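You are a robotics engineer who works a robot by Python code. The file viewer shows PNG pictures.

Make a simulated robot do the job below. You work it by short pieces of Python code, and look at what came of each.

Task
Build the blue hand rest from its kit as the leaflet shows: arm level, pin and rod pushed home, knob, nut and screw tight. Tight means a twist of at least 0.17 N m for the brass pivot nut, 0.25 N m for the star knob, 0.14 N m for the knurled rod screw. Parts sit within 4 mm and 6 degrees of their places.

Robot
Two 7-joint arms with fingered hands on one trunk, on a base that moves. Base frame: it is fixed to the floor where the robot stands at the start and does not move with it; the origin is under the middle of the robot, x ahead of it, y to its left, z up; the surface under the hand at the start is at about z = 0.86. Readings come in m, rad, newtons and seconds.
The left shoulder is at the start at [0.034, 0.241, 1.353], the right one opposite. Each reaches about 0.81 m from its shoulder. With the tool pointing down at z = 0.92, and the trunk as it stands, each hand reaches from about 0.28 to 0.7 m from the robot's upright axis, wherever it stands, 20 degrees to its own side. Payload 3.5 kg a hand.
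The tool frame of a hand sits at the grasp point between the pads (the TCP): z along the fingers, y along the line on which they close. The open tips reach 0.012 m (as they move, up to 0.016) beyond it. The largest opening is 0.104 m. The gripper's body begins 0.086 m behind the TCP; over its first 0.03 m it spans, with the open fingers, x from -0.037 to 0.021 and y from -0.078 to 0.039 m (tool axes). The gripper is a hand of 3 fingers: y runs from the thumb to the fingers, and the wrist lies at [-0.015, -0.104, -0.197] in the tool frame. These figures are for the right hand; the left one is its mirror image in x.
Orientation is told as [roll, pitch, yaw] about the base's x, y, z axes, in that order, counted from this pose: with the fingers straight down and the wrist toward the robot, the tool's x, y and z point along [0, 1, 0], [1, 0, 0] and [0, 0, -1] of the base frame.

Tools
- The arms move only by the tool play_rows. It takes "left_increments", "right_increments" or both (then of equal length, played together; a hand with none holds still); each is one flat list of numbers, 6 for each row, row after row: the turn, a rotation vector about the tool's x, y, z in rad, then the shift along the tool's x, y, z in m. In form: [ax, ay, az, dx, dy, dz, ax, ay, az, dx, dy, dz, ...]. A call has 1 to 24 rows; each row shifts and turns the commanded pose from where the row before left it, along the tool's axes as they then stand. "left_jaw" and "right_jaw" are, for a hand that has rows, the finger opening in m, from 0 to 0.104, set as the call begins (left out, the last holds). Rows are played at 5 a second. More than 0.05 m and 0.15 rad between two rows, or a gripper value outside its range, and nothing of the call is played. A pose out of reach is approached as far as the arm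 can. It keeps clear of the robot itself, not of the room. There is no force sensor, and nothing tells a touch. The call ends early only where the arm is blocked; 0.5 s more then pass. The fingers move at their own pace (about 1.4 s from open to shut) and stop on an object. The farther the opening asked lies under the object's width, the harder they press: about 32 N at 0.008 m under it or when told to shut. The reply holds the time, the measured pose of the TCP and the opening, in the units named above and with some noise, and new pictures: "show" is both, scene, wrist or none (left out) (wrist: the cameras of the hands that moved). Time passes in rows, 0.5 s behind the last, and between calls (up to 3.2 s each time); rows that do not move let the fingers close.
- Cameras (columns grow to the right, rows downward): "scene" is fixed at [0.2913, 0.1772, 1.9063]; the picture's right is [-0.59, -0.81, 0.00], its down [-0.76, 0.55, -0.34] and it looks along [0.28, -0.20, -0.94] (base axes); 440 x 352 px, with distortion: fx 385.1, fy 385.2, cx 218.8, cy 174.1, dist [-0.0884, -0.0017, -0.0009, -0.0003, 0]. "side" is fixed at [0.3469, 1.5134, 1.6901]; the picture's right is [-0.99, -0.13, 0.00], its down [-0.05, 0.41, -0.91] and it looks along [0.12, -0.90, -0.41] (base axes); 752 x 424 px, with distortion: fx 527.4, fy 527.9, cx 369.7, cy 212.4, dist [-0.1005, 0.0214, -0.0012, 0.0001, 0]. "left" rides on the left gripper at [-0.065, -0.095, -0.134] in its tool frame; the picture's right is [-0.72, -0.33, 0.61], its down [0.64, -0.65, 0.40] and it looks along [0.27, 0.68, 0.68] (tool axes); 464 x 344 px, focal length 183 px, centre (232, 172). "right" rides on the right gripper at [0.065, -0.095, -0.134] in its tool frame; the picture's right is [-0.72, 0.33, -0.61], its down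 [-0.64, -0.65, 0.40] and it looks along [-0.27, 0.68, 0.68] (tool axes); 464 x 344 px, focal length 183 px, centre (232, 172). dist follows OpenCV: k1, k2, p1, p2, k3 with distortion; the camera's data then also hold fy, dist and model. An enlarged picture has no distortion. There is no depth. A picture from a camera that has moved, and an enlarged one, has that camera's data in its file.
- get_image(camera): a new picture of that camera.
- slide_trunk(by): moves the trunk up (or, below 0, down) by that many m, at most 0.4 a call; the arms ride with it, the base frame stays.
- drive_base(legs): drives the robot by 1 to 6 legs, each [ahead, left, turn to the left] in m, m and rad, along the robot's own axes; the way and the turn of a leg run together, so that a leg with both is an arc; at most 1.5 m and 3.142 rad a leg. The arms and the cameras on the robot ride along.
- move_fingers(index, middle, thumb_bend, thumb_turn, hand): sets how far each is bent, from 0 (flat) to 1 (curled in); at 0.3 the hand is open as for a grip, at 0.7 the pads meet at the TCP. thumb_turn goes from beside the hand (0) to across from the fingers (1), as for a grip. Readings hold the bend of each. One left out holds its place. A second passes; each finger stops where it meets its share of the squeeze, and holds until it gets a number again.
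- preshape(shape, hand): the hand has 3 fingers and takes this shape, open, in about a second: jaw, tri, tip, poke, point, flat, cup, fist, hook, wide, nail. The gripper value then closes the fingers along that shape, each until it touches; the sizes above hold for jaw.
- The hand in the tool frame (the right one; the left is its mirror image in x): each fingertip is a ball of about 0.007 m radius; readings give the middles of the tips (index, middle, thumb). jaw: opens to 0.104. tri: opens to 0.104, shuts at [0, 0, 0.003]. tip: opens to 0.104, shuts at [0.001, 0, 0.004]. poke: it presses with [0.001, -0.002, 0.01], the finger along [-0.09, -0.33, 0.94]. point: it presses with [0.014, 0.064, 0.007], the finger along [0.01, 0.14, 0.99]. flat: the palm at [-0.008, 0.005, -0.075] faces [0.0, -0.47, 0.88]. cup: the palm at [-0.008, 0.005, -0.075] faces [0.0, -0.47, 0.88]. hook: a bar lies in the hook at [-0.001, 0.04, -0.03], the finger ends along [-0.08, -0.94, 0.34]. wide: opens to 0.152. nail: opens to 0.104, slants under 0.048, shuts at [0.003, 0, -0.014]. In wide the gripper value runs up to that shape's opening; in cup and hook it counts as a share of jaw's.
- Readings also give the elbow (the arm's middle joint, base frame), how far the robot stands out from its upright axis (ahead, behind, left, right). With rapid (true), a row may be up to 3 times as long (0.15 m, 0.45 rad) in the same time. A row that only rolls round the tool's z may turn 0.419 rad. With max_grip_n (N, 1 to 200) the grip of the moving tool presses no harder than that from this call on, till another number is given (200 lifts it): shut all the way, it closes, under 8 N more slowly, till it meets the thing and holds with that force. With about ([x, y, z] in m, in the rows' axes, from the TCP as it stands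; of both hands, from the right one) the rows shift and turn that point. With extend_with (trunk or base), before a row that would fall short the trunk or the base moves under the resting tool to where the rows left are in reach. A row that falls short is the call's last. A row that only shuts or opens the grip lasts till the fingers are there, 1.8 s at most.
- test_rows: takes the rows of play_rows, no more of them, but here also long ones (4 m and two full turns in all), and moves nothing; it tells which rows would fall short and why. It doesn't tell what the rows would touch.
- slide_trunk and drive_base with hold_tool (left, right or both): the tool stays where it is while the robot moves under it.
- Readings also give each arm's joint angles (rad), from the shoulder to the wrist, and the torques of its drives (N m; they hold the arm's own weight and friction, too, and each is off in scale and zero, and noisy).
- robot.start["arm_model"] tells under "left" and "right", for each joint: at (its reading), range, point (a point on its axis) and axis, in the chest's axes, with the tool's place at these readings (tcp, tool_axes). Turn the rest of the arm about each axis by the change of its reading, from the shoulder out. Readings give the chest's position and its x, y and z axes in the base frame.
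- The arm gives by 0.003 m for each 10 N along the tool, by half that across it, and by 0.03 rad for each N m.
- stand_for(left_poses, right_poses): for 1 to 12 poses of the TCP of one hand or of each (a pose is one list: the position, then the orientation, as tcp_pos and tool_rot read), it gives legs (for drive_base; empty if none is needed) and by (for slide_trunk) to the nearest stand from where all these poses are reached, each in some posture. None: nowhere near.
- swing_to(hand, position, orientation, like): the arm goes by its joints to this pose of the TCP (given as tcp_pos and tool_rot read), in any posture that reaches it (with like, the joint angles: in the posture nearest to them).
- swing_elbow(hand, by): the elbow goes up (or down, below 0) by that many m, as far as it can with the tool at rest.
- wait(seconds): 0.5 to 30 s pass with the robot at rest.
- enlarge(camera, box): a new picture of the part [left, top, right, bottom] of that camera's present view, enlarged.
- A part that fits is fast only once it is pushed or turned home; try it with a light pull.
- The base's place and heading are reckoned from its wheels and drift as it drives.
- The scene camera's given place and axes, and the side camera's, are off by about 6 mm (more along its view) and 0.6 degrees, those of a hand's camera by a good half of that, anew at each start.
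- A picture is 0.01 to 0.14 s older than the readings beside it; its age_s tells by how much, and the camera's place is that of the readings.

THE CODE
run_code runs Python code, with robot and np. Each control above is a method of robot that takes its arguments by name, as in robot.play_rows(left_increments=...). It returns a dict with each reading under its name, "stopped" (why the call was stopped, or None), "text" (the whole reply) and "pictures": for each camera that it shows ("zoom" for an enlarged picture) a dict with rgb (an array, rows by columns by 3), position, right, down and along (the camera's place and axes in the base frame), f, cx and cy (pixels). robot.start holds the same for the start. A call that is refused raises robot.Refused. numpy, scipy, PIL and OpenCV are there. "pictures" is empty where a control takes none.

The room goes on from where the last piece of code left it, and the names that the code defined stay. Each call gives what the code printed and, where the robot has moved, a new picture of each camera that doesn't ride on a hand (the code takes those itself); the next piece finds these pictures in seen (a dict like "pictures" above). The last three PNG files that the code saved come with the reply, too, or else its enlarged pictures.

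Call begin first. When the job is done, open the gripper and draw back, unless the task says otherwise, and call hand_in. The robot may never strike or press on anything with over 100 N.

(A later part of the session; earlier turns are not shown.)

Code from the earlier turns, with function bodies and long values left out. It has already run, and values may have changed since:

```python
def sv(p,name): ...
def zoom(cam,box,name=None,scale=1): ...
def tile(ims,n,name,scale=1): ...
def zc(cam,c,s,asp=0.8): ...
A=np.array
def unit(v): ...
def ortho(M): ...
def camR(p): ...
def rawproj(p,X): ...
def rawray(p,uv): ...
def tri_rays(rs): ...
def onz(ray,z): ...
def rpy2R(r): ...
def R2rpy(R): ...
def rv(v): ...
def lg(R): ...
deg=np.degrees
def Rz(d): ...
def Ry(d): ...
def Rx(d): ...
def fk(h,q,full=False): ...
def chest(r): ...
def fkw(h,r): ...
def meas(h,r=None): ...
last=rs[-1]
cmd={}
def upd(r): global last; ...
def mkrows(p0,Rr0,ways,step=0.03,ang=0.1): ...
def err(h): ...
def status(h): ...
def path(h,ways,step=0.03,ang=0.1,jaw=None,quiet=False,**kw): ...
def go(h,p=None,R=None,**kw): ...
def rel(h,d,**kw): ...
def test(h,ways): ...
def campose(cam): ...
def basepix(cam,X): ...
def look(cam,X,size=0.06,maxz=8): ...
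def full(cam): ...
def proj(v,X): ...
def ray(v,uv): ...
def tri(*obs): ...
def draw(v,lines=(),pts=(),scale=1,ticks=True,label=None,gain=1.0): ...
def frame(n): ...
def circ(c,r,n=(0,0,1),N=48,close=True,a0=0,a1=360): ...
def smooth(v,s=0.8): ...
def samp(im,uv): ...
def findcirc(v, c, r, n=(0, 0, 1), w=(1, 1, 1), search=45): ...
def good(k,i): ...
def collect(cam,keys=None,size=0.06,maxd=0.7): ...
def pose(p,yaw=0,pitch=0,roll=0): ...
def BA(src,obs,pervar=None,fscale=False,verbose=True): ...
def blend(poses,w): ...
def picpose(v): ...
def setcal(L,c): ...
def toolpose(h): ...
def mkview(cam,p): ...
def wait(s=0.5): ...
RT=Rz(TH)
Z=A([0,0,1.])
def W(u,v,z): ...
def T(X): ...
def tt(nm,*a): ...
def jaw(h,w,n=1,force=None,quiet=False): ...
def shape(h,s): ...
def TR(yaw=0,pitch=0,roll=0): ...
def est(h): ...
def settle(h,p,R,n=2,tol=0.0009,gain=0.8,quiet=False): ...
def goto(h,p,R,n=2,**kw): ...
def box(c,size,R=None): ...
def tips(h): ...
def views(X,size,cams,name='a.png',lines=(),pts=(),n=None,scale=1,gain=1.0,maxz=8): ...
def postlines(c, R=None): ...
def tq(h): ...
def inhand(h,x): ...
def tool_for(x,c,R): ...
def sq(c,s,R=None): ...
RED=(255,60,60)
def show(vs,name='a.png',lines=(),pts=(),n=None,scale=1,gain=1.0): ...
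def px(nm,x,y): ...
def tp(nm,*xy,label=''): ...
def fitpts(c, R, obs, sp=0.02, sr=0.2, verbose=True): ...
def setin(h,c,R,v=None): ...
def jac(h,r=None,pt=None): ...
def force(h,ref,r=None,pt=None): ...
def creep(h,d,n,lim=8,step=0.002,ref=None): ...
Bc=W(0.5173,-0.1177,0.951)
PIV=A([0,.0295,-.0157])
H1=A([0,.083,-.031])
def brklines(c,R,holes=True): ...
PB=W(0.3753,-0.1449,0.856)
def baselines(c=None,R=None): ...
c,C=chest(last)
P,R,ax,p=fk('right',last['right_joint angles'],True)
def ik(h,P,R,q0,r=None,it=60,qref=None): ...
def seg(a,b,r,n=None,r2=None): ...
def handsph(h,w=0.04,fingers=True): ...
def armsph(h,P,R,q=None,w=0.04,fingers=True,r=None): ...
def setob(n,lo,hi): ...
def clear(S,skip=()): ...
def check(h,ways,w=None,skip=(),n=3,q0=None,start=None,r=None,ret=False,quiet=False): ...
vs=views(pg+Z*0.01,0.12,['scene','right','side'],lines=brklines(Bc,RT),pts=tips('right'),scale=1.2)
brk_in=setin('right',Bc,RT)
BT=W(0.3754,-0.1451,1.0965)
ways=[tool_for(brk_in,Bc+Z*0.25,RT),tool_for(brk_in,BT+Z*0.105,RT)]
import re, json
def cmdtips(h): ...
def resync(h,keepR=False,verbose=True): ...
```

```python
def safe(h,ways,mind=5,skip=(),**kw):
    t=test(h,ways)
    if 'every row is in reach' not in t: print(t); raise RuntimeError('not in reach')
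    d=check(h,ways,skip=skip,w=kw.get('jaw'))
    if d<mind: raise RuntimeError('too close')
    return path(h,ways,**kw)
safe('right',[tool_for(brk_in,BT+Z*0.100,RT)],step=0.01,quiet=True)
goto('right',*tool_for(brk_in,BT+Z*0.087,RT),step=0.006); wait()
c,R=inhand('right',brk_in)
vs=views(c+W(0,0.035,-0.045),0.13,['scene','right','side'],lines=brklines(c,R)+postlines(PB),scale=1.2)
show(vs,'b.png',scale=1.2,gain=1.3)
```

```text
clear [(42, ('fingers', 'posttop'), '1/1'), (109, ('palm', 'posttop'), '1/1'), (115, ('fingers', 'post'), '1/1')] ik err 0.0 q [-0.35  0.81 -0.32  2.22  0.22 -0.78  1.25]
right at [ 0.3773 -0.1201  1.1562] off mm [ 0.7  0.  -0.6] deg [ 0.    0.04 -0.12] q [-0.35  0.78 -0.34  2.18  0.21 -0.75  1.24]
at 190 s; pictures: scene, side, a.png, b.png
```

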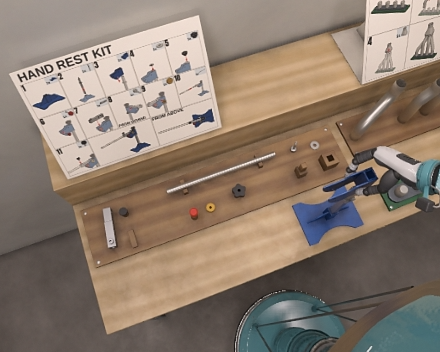

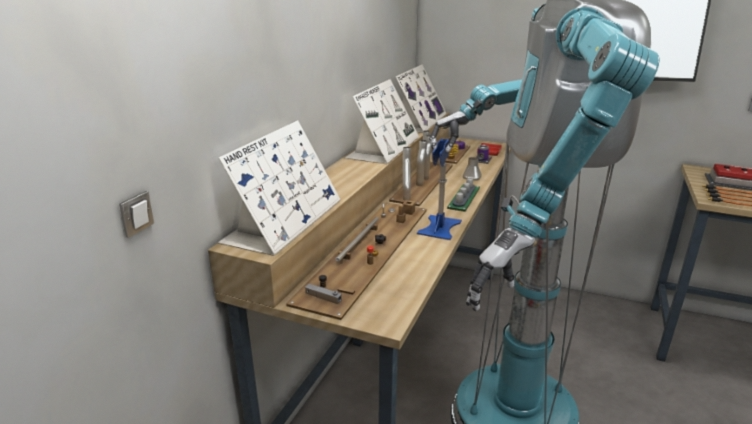

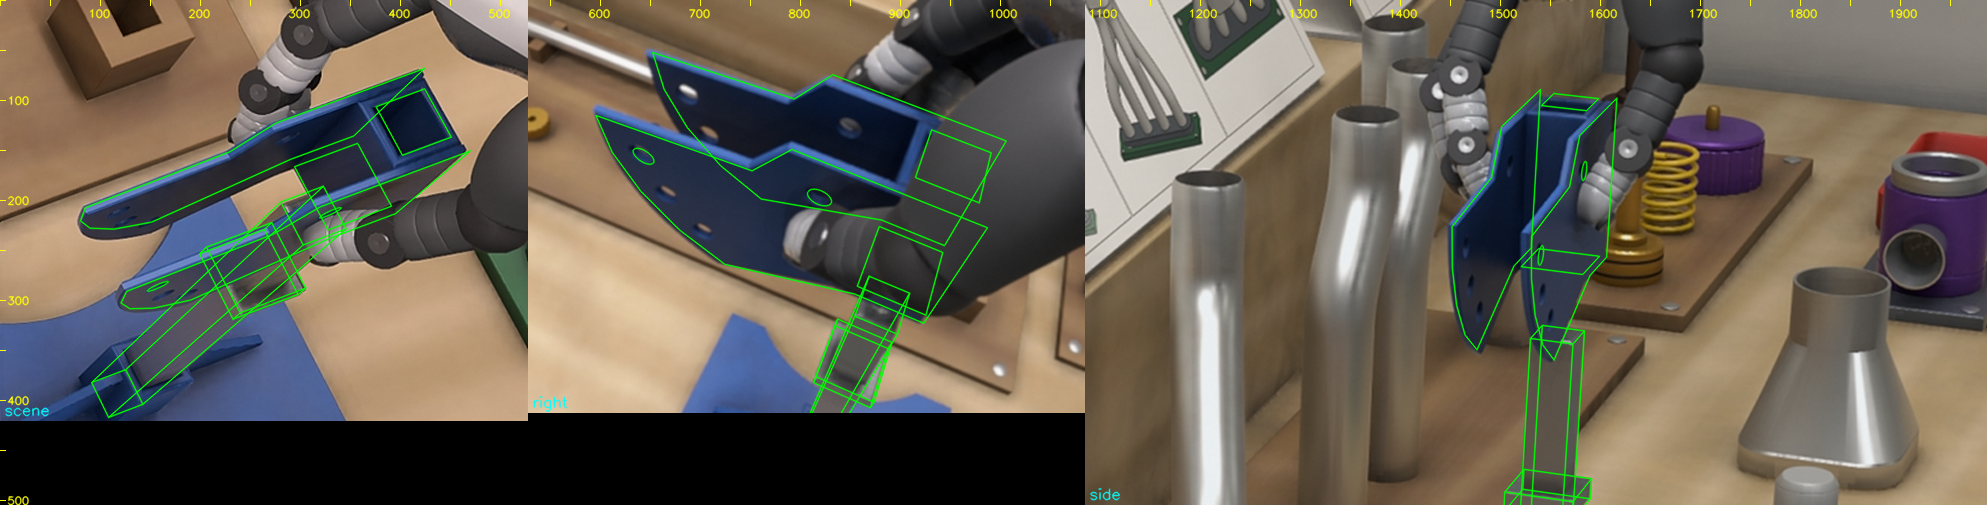

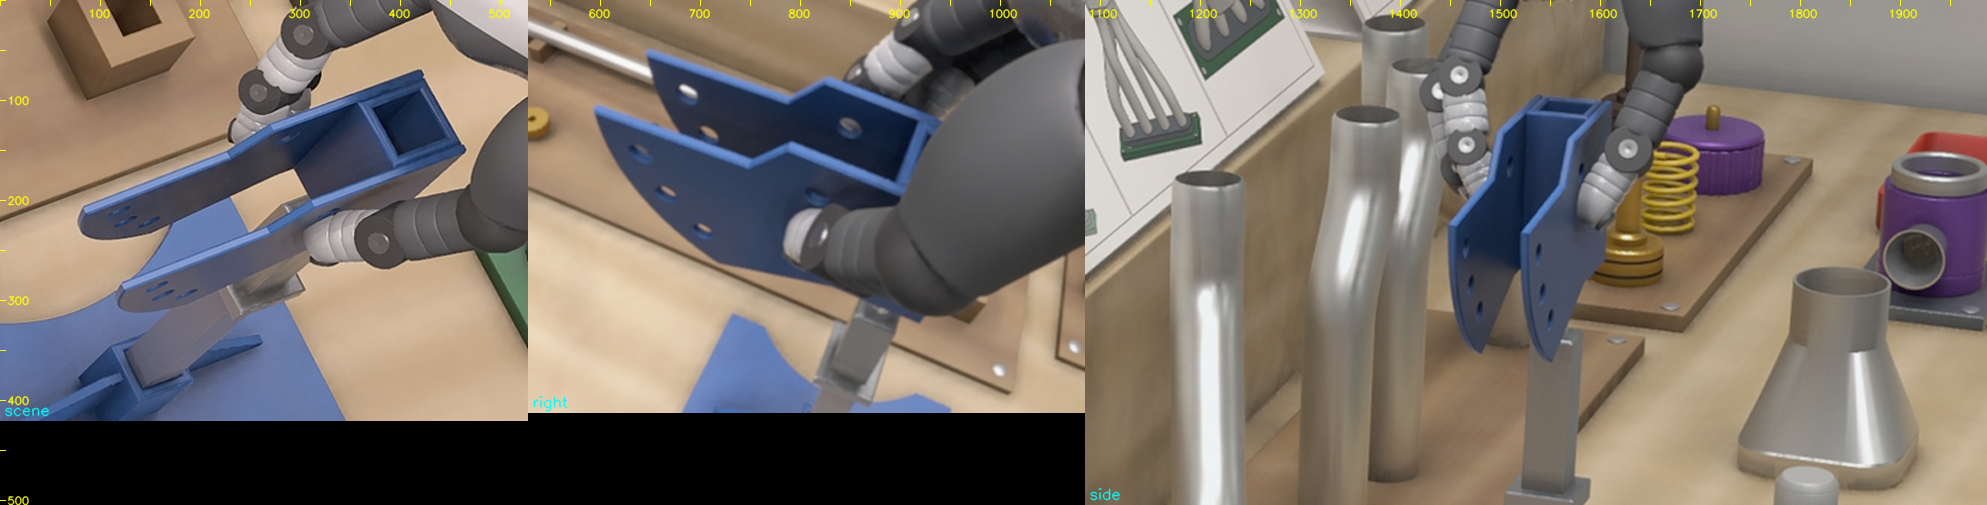

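```python
H2=A([0,.075,-.047]); H3=A([0,.0623,-.0604]); NO=A([-.0143,0,0]); FI=A([.0116,0,0])
ob=[(H1+NO,px('b',157,286)),(H2+NO,px('b',163,293)),(H3+NO,px('b',187,293)),(PIV+NO,px('b',327,213)),(H1+FI,px('b',120,211)),(H3+FI,px('b',149,222)),(PIV+FI,px('b',291,135)),
(H1+NO,px('b',639,153)),(H2+NO,px('b',665,193)),(H3+NO,px('b',703,231)),(H1+FI,px('b',687,94)),(PIV+FI,px('b',849,127)),
(H1+NO,px('b',1538,252)),(H2+NO,px('b',1542,290)),(H3+NO,px('b',1549,316)),(H1+FI,px('b',1465,245)),(H3+FI,px('b',1479,307)),(PIV+FI,px('b',1509,163)),
((.014,-.0115,0),px('b',421,70)),((-.014,-.0115,0),px('b',465,150))]
c1,R1=fitpts(c,R,ob); brk_in=setin('right',c1,R1,vs['right'])
goto('right',*tool_for(brk_in,BT+Z*0.063,RT),step=0.004); wait()
c,R=inhand('right',brk_in); print(T(c-BT)*1000)
vs=views(c+W(0,0.02,-0.05),0.1,['scene','right','side'],lines=brklines(c,R)+[(l,RED) for l in postlines(PB)],scale=1.2,maxz=10)
show(vs,'b.png',scale=1.2,gain=1.3)
```

```text
fit at [ 0.3765 -0.1447  1.1823] moved mm [ 0.5  0.4 -0.6] turned deg [ 1.09  0.79 -0.11] res [[-0.5, -0.1], [-0.0, -0.0], [-0.4, -0.2], [0.2, -0.2], [-0.8, -0.1], [0.1, -0.6], [-1.0, 0.8], [0.2, -0.3], [0.4, -0.2], [-0.1, -0.4], [-0.2, -0.3], [0.2, -0.1], [0.5, 0.2], [0.5, 0.2], [0.9, 0.4], [0.9, -0.2], [0.6, 0.7], [1.1, 0.1], [0.1, -0.3], [0.5, -0.1]]
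right at [ 0.3763 -0.1202  1.1327] off mm [ 0.1  0.5 -0.1] deg [-0.21 -0.02  0.19] q [-0.35  0.74 -0.36  2.11  0.15 -0.7   1.21]
[ 0.1567  0.3992 62.6168]
at 193 s; pictures: scene, side, a.png, b.png
```

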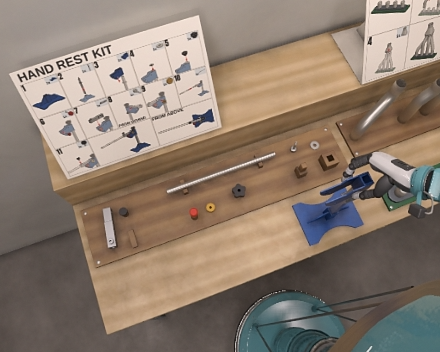

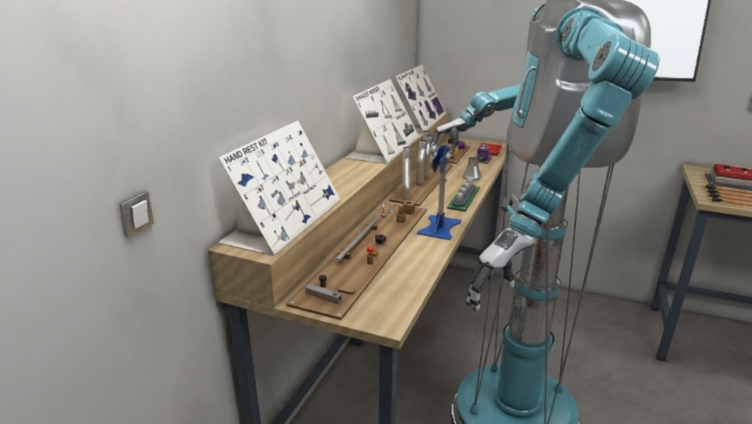

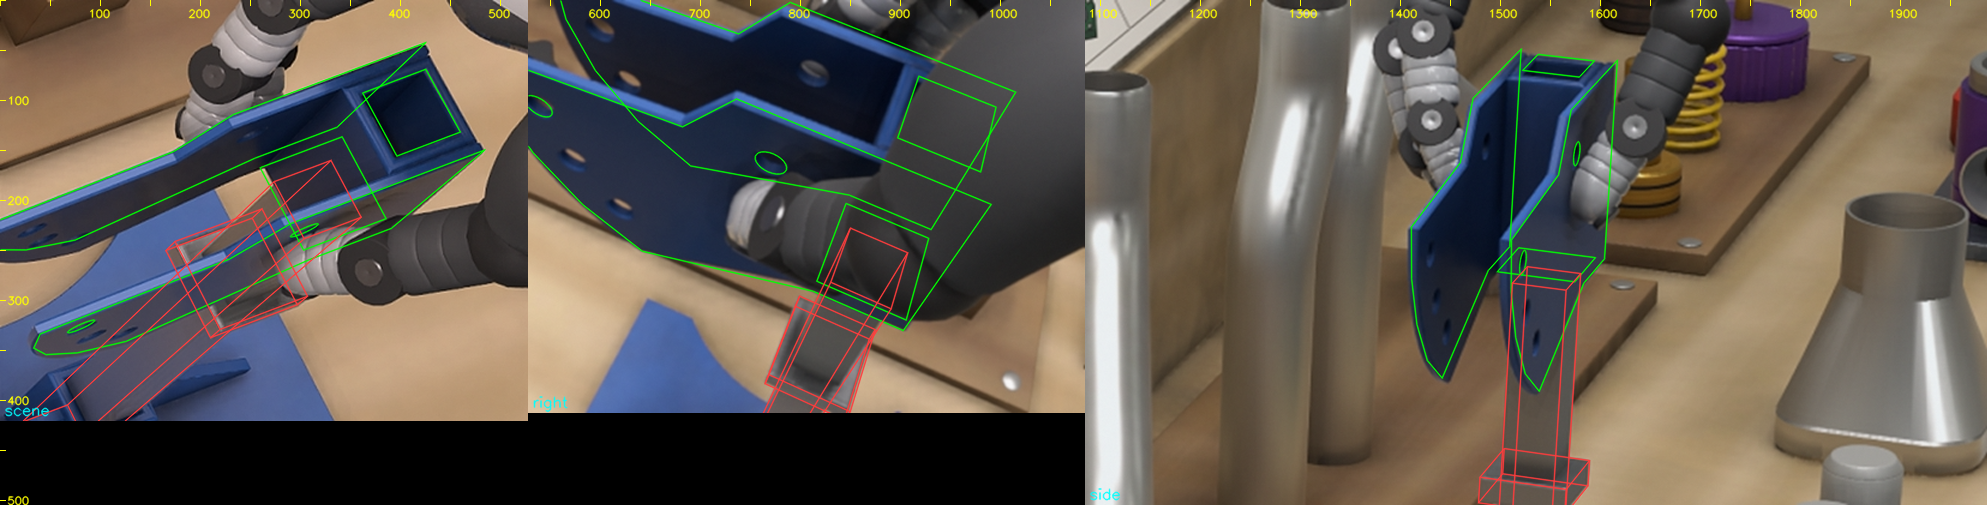

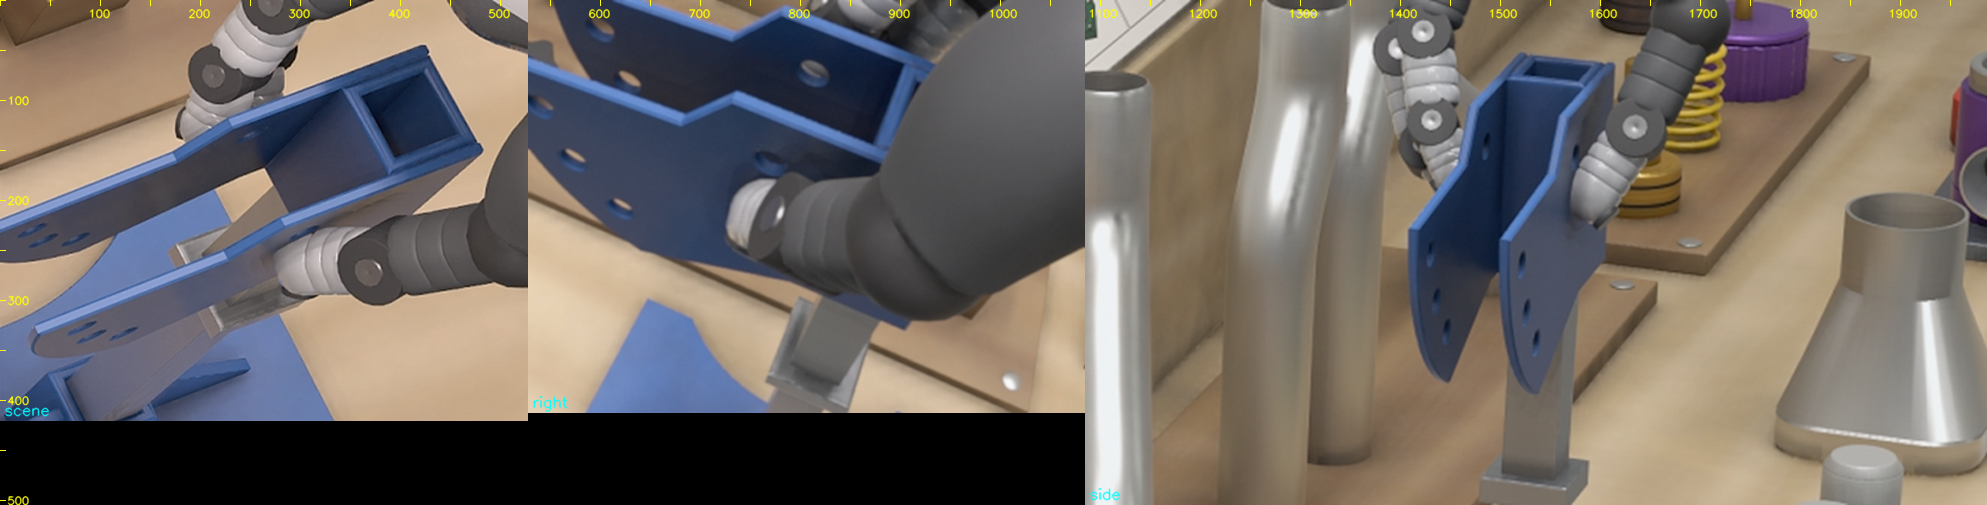

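```python
rel('right',-Z*0.001,quiet=True); ref=last
hit=creep('right',-Z*0.002,6,lim=5,step=0.001,ref=ref)
if not hit: hit=creep('right',-Z*0.006,7,lim=6,ref=ref)
if not hit: hit=creep('right',-Z*0.002,8,lim=9,ref=ref)
c,R=inhand('right',brk_in); print(T(c-BT)*1000)
vs=views(c+W(0,0.02,-0.03),0.11,['scene','right','side'],scale=1.2,maxz=10,gain=1.3)
```

```text
[ 0.376  -0.1209  1.1297] lag [ 0.5 -0.2  0.4] F [-1.2 -1.7 -0.1] w 0.0202
[ 0.3758 -0.12    1.129 ] lag [0.3 0.6 1.8] F [ 0.7 -0.5 -4.4] w 0.0202
[ 0.3764 -0.1205  1.1277] lag [0.9 0.1 2.5] F [-0.5 -2.6 -6.6] w 0.0208
[ 0.1451  0.2417 57.7457]
at 196 s; pictures: scene, side, a.png
```

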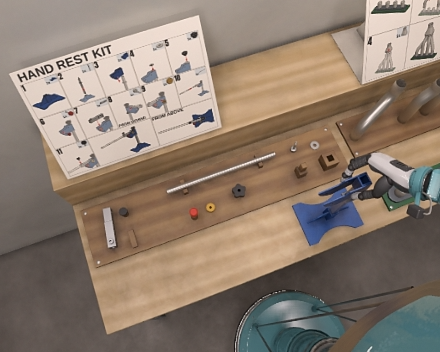

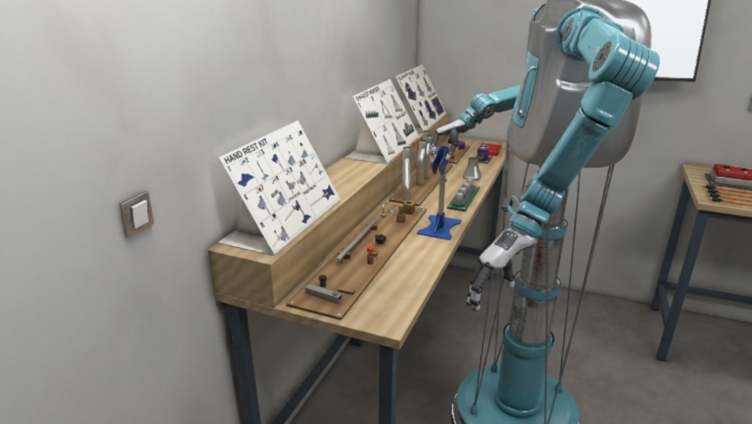

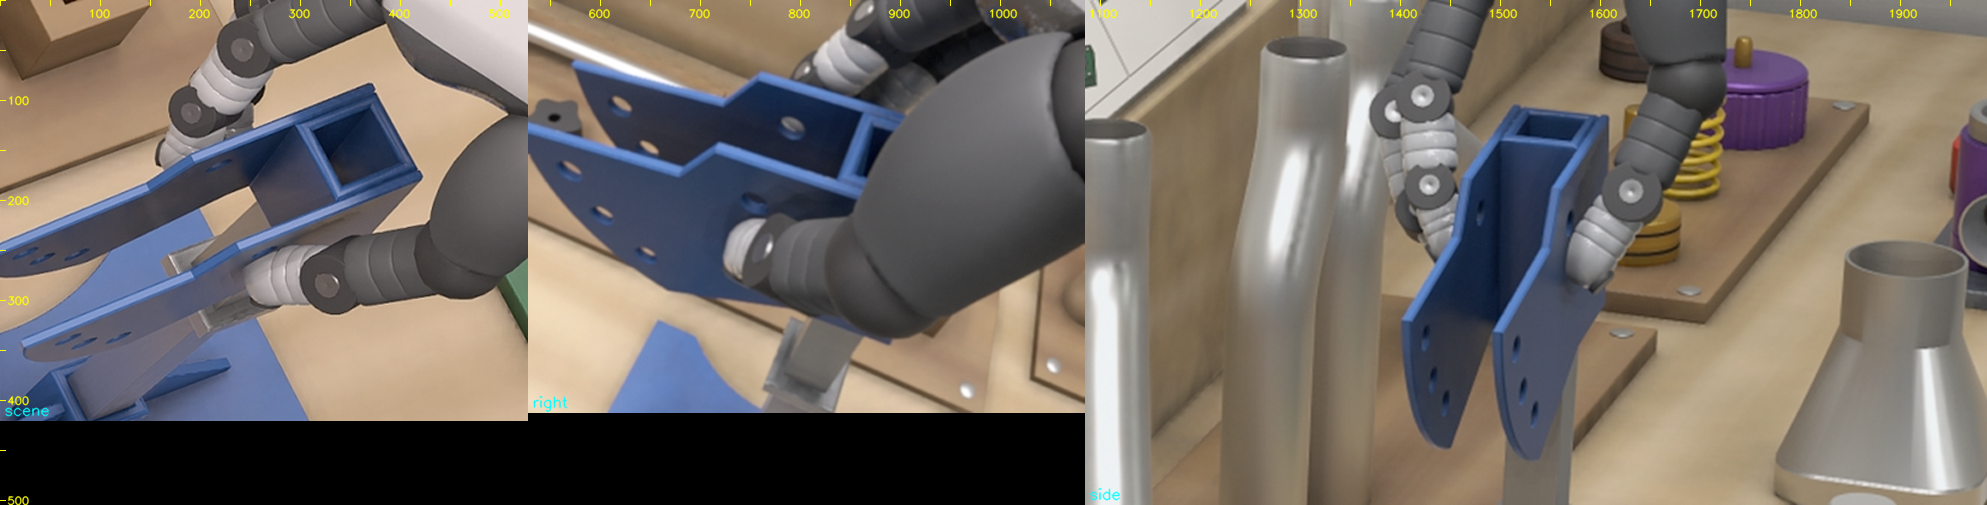

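```python
ob=[(H1+NO,px('a',68,338)),(H2+NO,px('a',83,341)),(H3+NO,px('a',119,335)),(H1+FI,px('a',25,251)),(H3+FI,px('a',76,255)),(PIV+FI,px('a',220,164)),
(H1+NO,px('a',569,169)),(H2+NO,px('a',601,213)),(H3+NO,px('a',645,253)),(H1+FI,px('a',620,106)),(PIV+FI,px('a',792,127)),(PIV+NO,px('a',753,202)),
(H1+NO,px('a',1515,346)),(H2+NO,px('a',1522,388)),(H3+NO,px('a',1534,412)),(H1+FI,px('a',1425,336)),(H3+FI,px('a',1445,402)),(PIV+FI,px('a',1480,211)),
((.014,-.0115,0),px('a',372,85)),((-.014,-.0115,0),px('a',423,177))]
c1,R1=fitpts(c,R,ob); print('socket bottom rel post top',T(c1-R1[:,2]*0.06-W(0.3754,-0.1451,1.095))*1000)
rel('right',Z*0.006,step=0.002); wait()
c,R=inhand('right',brk_in)
vs=views(c+W(0,0.035,-0.04),0.1,['scene','right','side'],scale=1.2,maxz=10,gain=1.3)
```

```text
fit at [ 0.376  -0.141   1.1565] moved mm [0.4 3.9 2.3] turned deg [-6.2   0.64 -0.76] res [[-0.5, -0.2], [0.1, 0.0], [-0.6, 0.4], [-0.2, 0.1], [-0.0, -0.5], [-0.3, 0.1], [0.1, -0.2], [0.3, -0.2], [0.0, -0.0], [0.1, -0.3], [0.0, 0.2], [0.3, -0.1], [0.3, 0.4], [0.3, 0.0], [0.2, 0.2], [0.3, -0.0], [0.4, -0.3], [0.6, -0.0], [-0.0, -0.5], [-0.1, 0.1]]
socket bottom rel post top [ 0.1725 -2.4653  1.9044]
right t 197.3 p [ 0.3324 -0.2145  1.1317] rpy [ 28.8  -1.  -14.8] err mm [ 1.2 -0.4  0.4] deg [ 0.15  0.05 -0.22] w 0.0204 q [-0.35  0.74 -0.36  2.1   0.15 -0.7   1.21]
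at 198 s; pictures: scene, side, a.png
```

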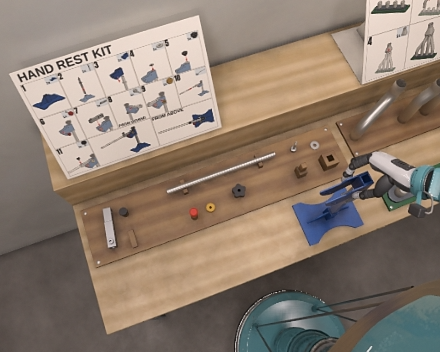

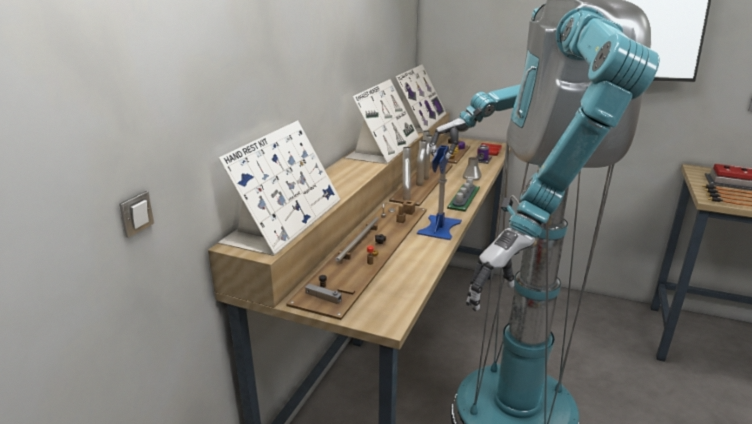

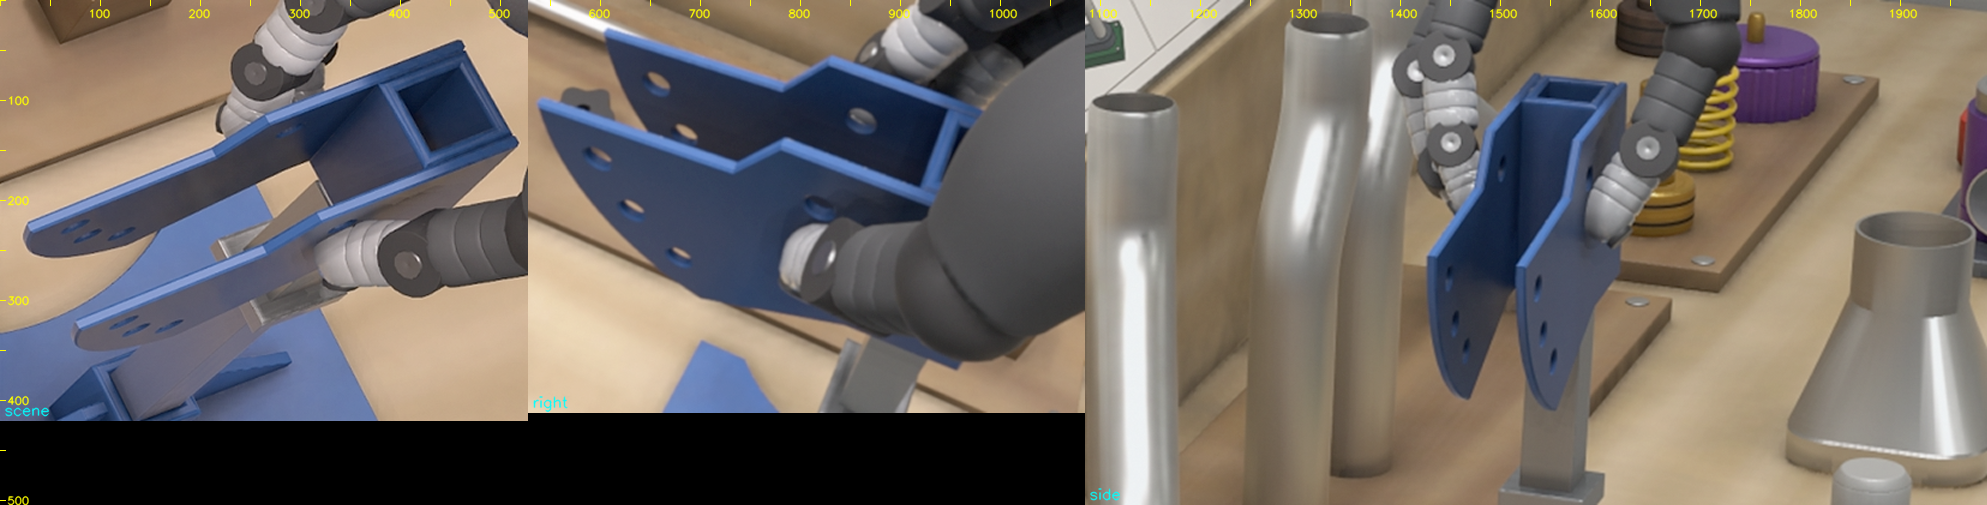

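```python
ob=[(H1+NO,px('a',123,324)),(H2+NO,px('a',136,330)),(H3+NO,px('a',169,326)),(H1+FI,px('a',76,226)),(H3+FI,px('a',121,235)),(PIV+FI,px('a',291,128)),
(H1+NO,px('a',597,155)),(H2+NO,px('a',630,209)),(H3+NO,px('a',678,256)),(H1+FI,px('a',656,83)),(PIV+FI,px('a',862,120)),(PIV+NO,px('a',820,207)),
(H1+NO,px('a',1537,289)),(H2+NO,px('a',1543,332)),(H3+NO,px('a',1553,359)),(H1+FI,px('a',1448,278)),(H3+FI,px('a',1465,350)),(PIV+FI,px('a',1502,168)),
((.014,-.0115,0),px('a',462,40)),((-.014,-.0115,0),px('a',520,143))]
PT=W(0.3754,-0.1451,1.095)
c1,R1=fitpts(c,R,ob); print('socket bottom rel post top',T(c1-R1[:,2]*0.06-PT)*1000)
brk_in=setin('right',c1,R1,vs['right'])
goto('right',*tool_for(brk_in,BT+W(0,0.0006,0.064),RT),step=0.002,ang=0.02); wait()
c,R=inhand('right',brk_in)
vs=views(c+W(0,0.035,-0.04),0.1,['scene','right','side'],scale=1.2,maxz=10,gain=1.3)
v2={'sc':look('scene',PT+W(0,0.005,-0.005),0.035,14),'r':look('right',PT-Z*0.02,0.05,8),'sd':look('side',PT,0.04,16)}
show(v2,'b.png',scale=1.2,gain=1.4,lines=[(l,RED) for l in postlines(PB)])
```

```text
fit at [ 0.3766 -0.1445  1.1582] moved mm [ 0.6  0.8 -0.6] turned deg [-1.44  1.01 -0.2 ] res [[-0.3, -1.0], [-0.1, -0.7], [-0.2, -0.3], [-0.5, -0.4], [0.1, -0.7], [-0.1, 0.2], [-0.0, 0.6], [0.2, -0.0], [-0.1, 0.2], [-0.0, 0.3], [-0.3, 0.5], [-0.3, 0.1], [0.2, -0.5], [0.1, -0.3], [0.2, 0.3], [0.4, -0.2], [0.6, -0.1], [0.3, -0.0], [-0.3, -0.2], [-0.4, -0.1]]
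socket bottom rel post top [ 0.1624 -1.1214  3.1878]
right at [ 0.3766 -0.1199  1.1353] off mm [0.5 0.6 0.2] deg [-0.16 -0.14  0.04] q [-0.37  0.74 -0.34  2.1   0.14 -0.65  1.21]
at 200 s; pictures: scene, side, a.png, b.png
```

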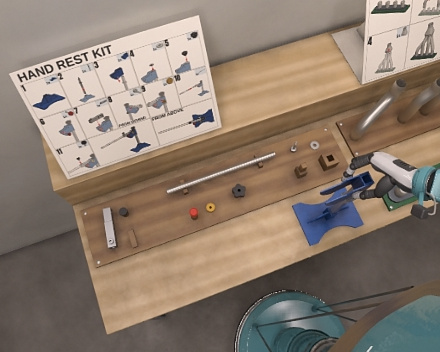

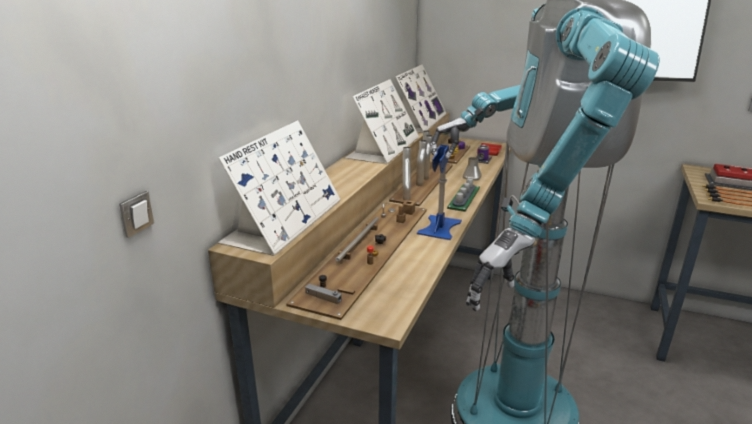

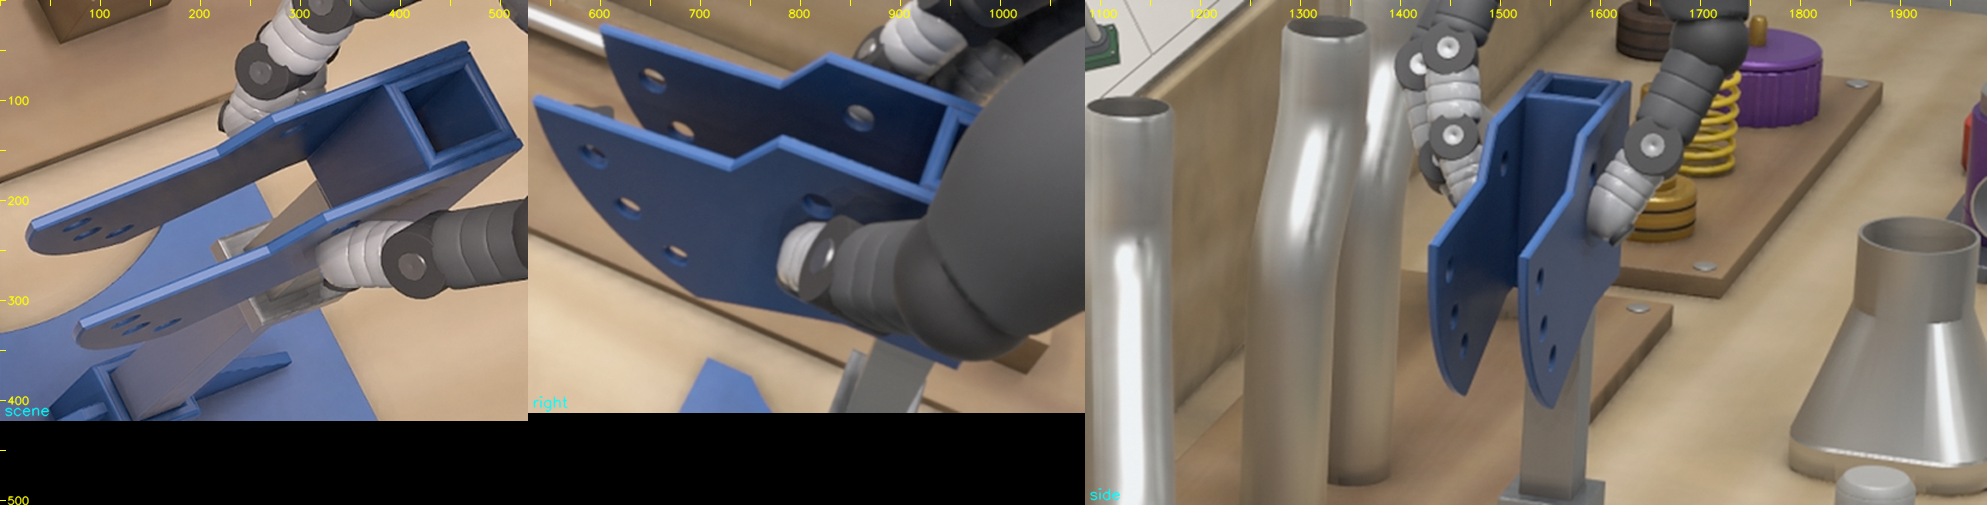

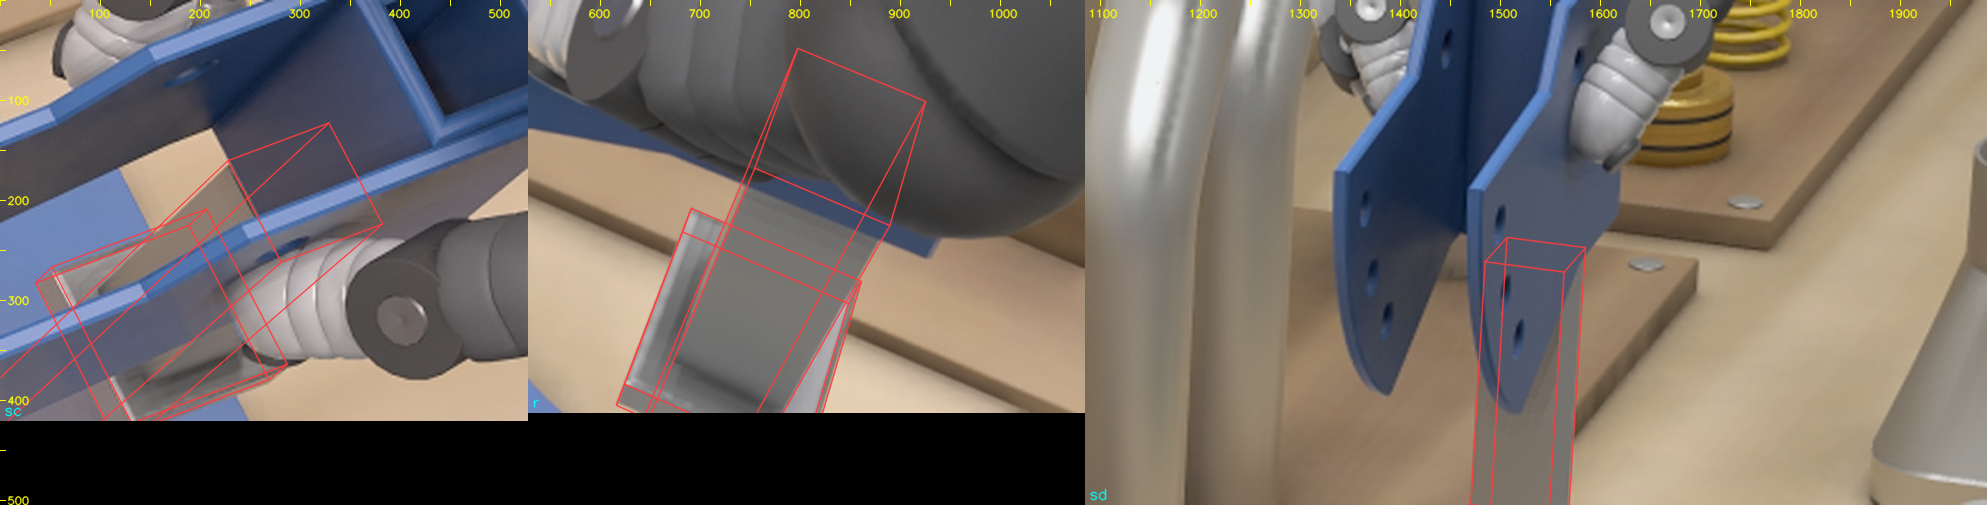

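```python
ob=[(H1+NO,px('a',126,320)),(H2+NO,px('a',137,328)),(H3+NO,px('a',168,324)),(H1+FI,px('a',79,222)),(H3+FI,px('a',120,233)),(PIV+FI,px('a',294,128)),
(H1+NO,px('a',593,153)),(H2+NO,px('a',626,207)),(H3+NO,px('a',675,254)),(H1+FI,px('a',652,80)),(PIV+FI,px('a',859,118)),(PIV+NO,px('a',816,205)),
(H1+NO,px('a',1539,279)),(H2+NO,px('a',1543,326)),(H3+NO,px('a',1552,357)),(H1+FI,px('a',1448,268)),(H3+FI,px('a',1463,346)),(PIV+FI,px('a',1503,163)),
((.014,-.0115,0),px('a',467,42)),((-.014,-.0115,0),px('a',523,145)),((.0115,.0115,-.06),px('b',211,128)),((-.0142,-.0115,-.06),px('b',930,258))]
c1,R1=fitpts(c,R,ob); print('socket bottom rel post top',T(c1-R1[:,2]*0.06-PT)*1000)
def E(a,b): return ((a,b,0),(a,b,-.1))
c2,R2=fitpts(PT,RT,[(E(.008,.008),px('b',226,166)),(E(.008,.008),px('b',146,242)),(E(-.008,-.008),px('b',880,238)),(E(-.008,.008),px('b',742,184)),(E(.008,.008),px('b',1474,450)),(E(-.008,-.008),px('b',1580,300)),(E(-.008,-.008),px('b',1570,480))],sp=A([.002,.002,.0001]),sr=0.002)
print('rel',T(c1-R1[:,2]*0.06-c2)*1000)
```

```text
fit at [ 0.3754 -0.144   1.1613] moved mm [-0.3 -0.   0.6] turned deg [-0.36 -0.19  0.01] res [[-0.5, -0.4], [-0.4, -0.8], [-0.4, -0.5], [-0.7, -0.1], [0.0, -1.1], [0.1, -0.1], [-0.1, 0.6], [0.3, 0.1], [0.0, 0.4], [0.0, 0.3], [-0.1, 0.1], [0.0, 0.1], [0.1, 0.4], [0.2, -0.1], [0.2, -0.3], [0.5, 0.1], [0.5, -0.7], [0.7, -0.6], [-0.2, -0.6], [0.1, -0.2], [-0.9, 0.3], [-1.3, 0.3]]
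socket bottom rel post top [0.3894 0.5313 6.2983]
fit at [ 0.375  -0.1445  1.095 ] moved mm [-0.4  0.6  0. ] turned deg [ 0.   -0.01  0.01] res [[-0.4], [-0.3], [-0.1], [0.2], [0.1], [0.5], [0.2]]
rel [ 0.7459 -0.0296  6.2982]
at 200 s; pictures: none, as the robot has not moved
```

```python
brk_in=setin('right',c1,R1,vs['right'])
rel('right',W(-0.0007,0.0006,-0.003),step=0.001,quiet=True); ref=last
hit=creep('right',-Z*0.0015,8,lim=3.5,step=0.001,ref=ref)
c,R=inhand('right',brk_in); print(T(c-BT)*1000,hit)
vs=views(c+W(0,0.035,-0.04),0.1,['scene','right','side'],scale=1.2,maxz=10,gain=1.3,lines=brklines(c,R))
```

```text
[ 0.3759 -0.1202  1.1313] lag [0.6 0.6 0.7] F [-1.4 -1.2  1.3] w 0.0204
[ 0.3764 -0.1206  1.1302] lag [1.1 0.2 1. ] F [-0.5 -0.5  0.4] w 0.0204
[ 0.3763 -0.1202  1.1289] lag [1.  0.6 1.2] F [-2.5 -3.8  1.5] w 0.0204
[ 0.3771 -0.1202  1.1285] lag [1.8 0.6 2.3] F [-3.2 -5.4  0.8] w 0.0206
[ 0.3764 -0.121   1.125 ] lag [ 1.1 -0.2  0.3] F [ 0.1 -0.7  0.1] w 0.0206
[ 0.3767 -0.1208  1.1241] lag [1.4 0.  0.9] F [ 0.9  0.  -0.3] w 0.0206
[ 0.3761 -0.1207  1.1229] lag [0.8 0.1 1.3] F [ 0.8 -0.  -0.3] w 0.0206
[ 0.3761 -0.1211  1.1222] lag [ 0.8 -0.3  2. ] F [-1.8 -2.2  2. ] w 0.0215
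[-0.2482  0.2994 51.3841] False
at 206 s; pictures: scene, side, a.png
```

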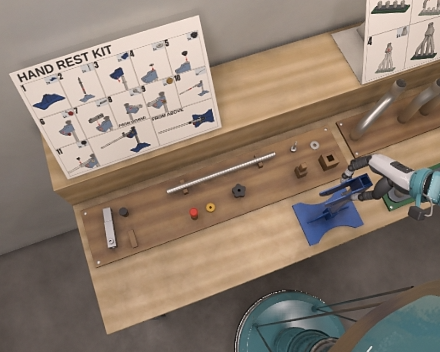

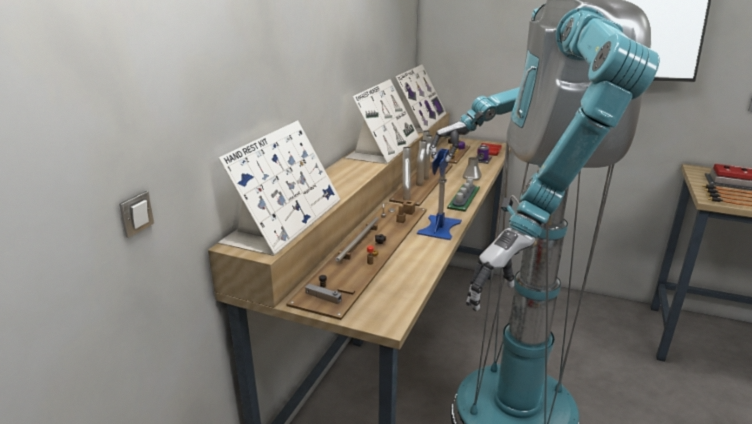

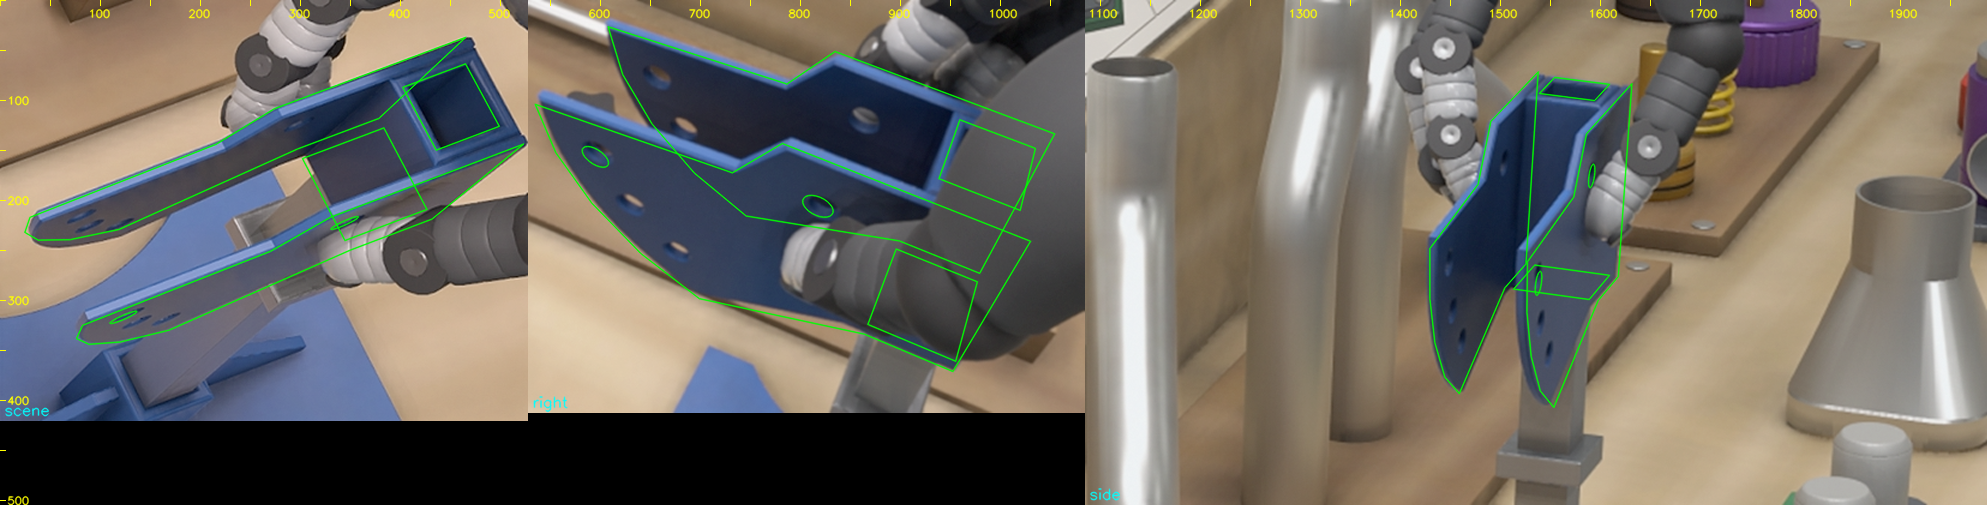

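```python
hit=creep('right',-Z*0.005,9,lim=7,ref=ref)
if not hit: hit=creep('right',-Z*0.002,7,lim=8,ref=ref)
c,R=inhand('right',brk_in); print(T(c-BT)*1000,hit)
vs=views(c+W(0,0.025,-0.03),0.12,['scene','right','side'],scale=1.2,maxz=10,gain=1.3,lines=brklines(BT,RT))
```

```text
[ 0.3765 -0.1206  1.1174] lag [1.2 0.1 2.3] F [-0.1 -0.3 -0.1] w 0.0216
[ 0.3756 -0.1205  1.1115] lag [0.3 0.3 1.3] F [-1.3 -1.5  1.7] w 0.0216
[ 0.3753 -0.1203  1.1073] lag [-0.   0.5  2.1] F [ 0.1  0.2 -0.3] w 0.0216
[ 0.3751 -0.1204  1.1023] lag [-0.2  0.4  2.2] F [ 0.3  0.4 -0.9] w 0.0216
[ 0.3769 -0.1194  1.0968] lag [1.6 1.4 1.6] F [-0.9 -0.6  0.7] w 0.0216
[ 0.3763 -0.1201  1.0933] lag [1.  0.7 3.1] F [ 0.1  0.  -0.7] w 0.0218
[ 0.3752 -0.1196  1.0876] lag [-0.   1.2  2.5] F [ 0.5  0.7 -1.2] w 0.0218
[ 0.3764 -0.1196  1.0833] lag [1.1 1.2 3.1] F [ 1.   1.2 -1.4] w 0.0218
[ 0.3748 -0.1192  1.0785] lag [-0.5  1.6  3.3] F [-0.4  0.2 -0.7] w 0.0218
[ 0.3751 -0.1195  1.0763] lag [-0.1  1.3  3.1] F [ 0.6  1.1 -1.4] w 0.0218
[ 0.3751 -0.1197  1.0745] lag [-0.2  1.1  3.3] F [ 0.3  1.  -1. ] w 0.0218
[ 0.3757 -0.1189  1.0721] lag [0.4 1.9 2.9] F [-1.3 -0.4  0.8] w 0.0218
[ 0.3761 -0.1189  1.0716] lag [0.8 1.8 4.4] F [ 0.1  1.5 -4.9] w 0.0224
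[ 0.3762 -0.1184  1.0705] lag [1.  2.4 5.3] F [-0.8 -0.1 -7.4] w 0.0223
[ 0.3757 -0.1191  1.0702] lag [0.4 1.7 7. ] F [-2.2 -1.6 -8.6] w 0.0224
[-0.7203  1.9061 -1.2659] True
at 219 s; pictures: scene, side, a.png
```

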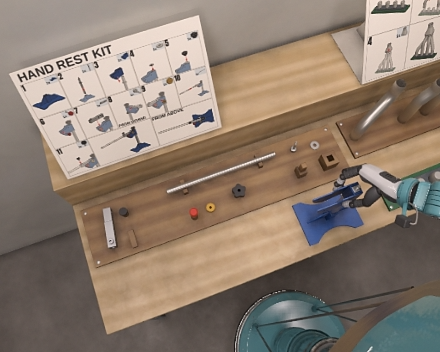

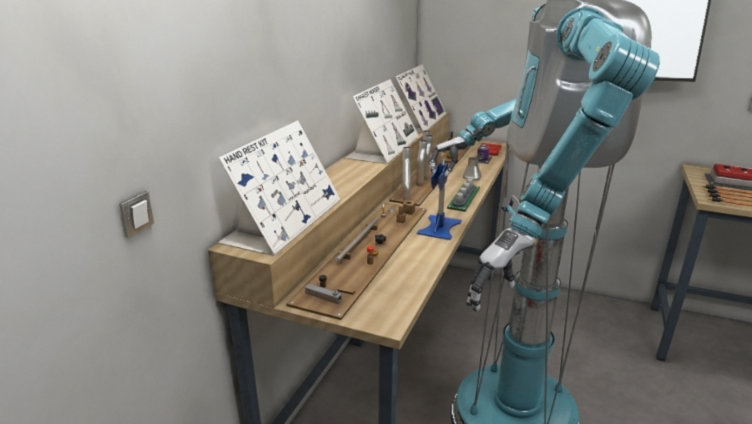

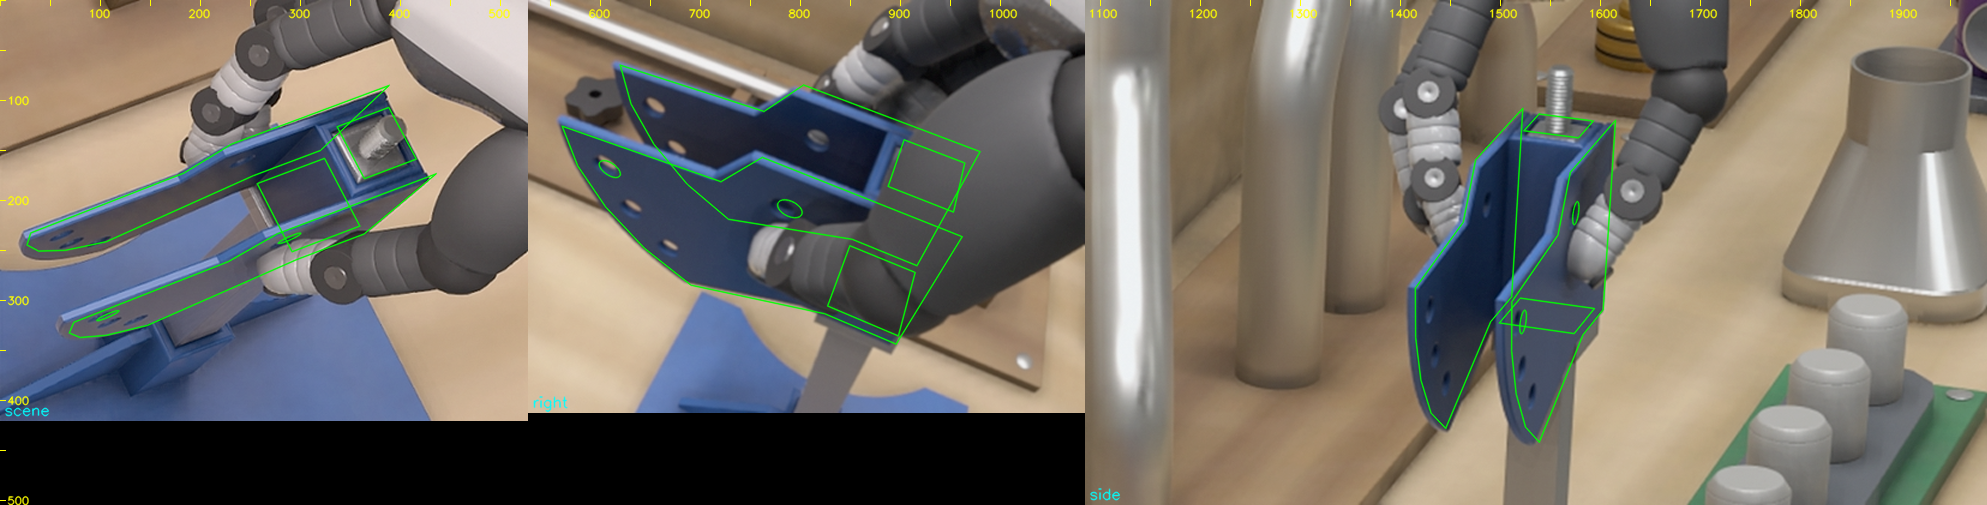

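```python
rel('right',Z*0.005,quiet=True)
jaw('right',0.04); jaw('right',0.06)
Rb=cmd['right'][1]
go('right',cmd['right'][0]+Z*0.11,step=0.015)
setob('brk',(.360,-.158,1.035),(.391,-.104,1.097)); setob('nose',(.360,-.104,1.017),(.391,-.046,1.083)); setob('peg',(.503,-.132,.86),(.531,-.104,.915))
safe('right',[(W(0.42,-0.30,1.22),TR(20,0,10))]); wait()
vs=views(W(0.54,-0.40,0.97),0.3,['scene','right','side'],scale=1.2)
vb=views(BT+W(0,0.035,-0.025),0.1,['scene','right','side'],'b.png',scale=1.2,maxz=10,gain=1.3)
```

```text
right tri w 0.0399 tips [[8.5, 26.9, 4.0], [-8.2, 27.1, 4.3], [0.2, -27.7, 3.3]] [0.55, 0.55, 0.55, 1.0]
right tri w 0.0587 tips [[9.3, 37.3, 3.0], [-8.5, 37.7, 4.0], [-0.3, -38.3, 2.6]] [0.47, 0.47, 0.49, 1.0]
right t 224.0 p [ 0.3305 -0.2139  1.1803] rpy [ 30.4  -2.2 -14.7] err mm [-0.5  0.3  2.1] deg [ 0.01 -0.01 -0.02] w 0.0587 q [-0.38  0.8  -0.28  2.26  0.2  -0.77  1.24]
clear [(60, ('fingers', 'posttop'), '1/10'), (76, ('fingers', 'brk'), '1/10'), (96, ('fingers', 'nose'), '1/10')] ik err 0.0 q [-1.09  1.36  0.55  2.08  1.03 -0.49  0.53]
right t 225.9 p [ 0.325  -0.3991  1.222 ] rpy [10.3 -0.2  5.2] err mm [-2.6 -0.2  2. ] deg [ 0.28 -0.21  0.23] w 0.0582 q [-1.11  1.35  0.58  2.09  1.06 -0.51  0.49]
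at 226 s; pictures: scene, side, a.png, b.png
```

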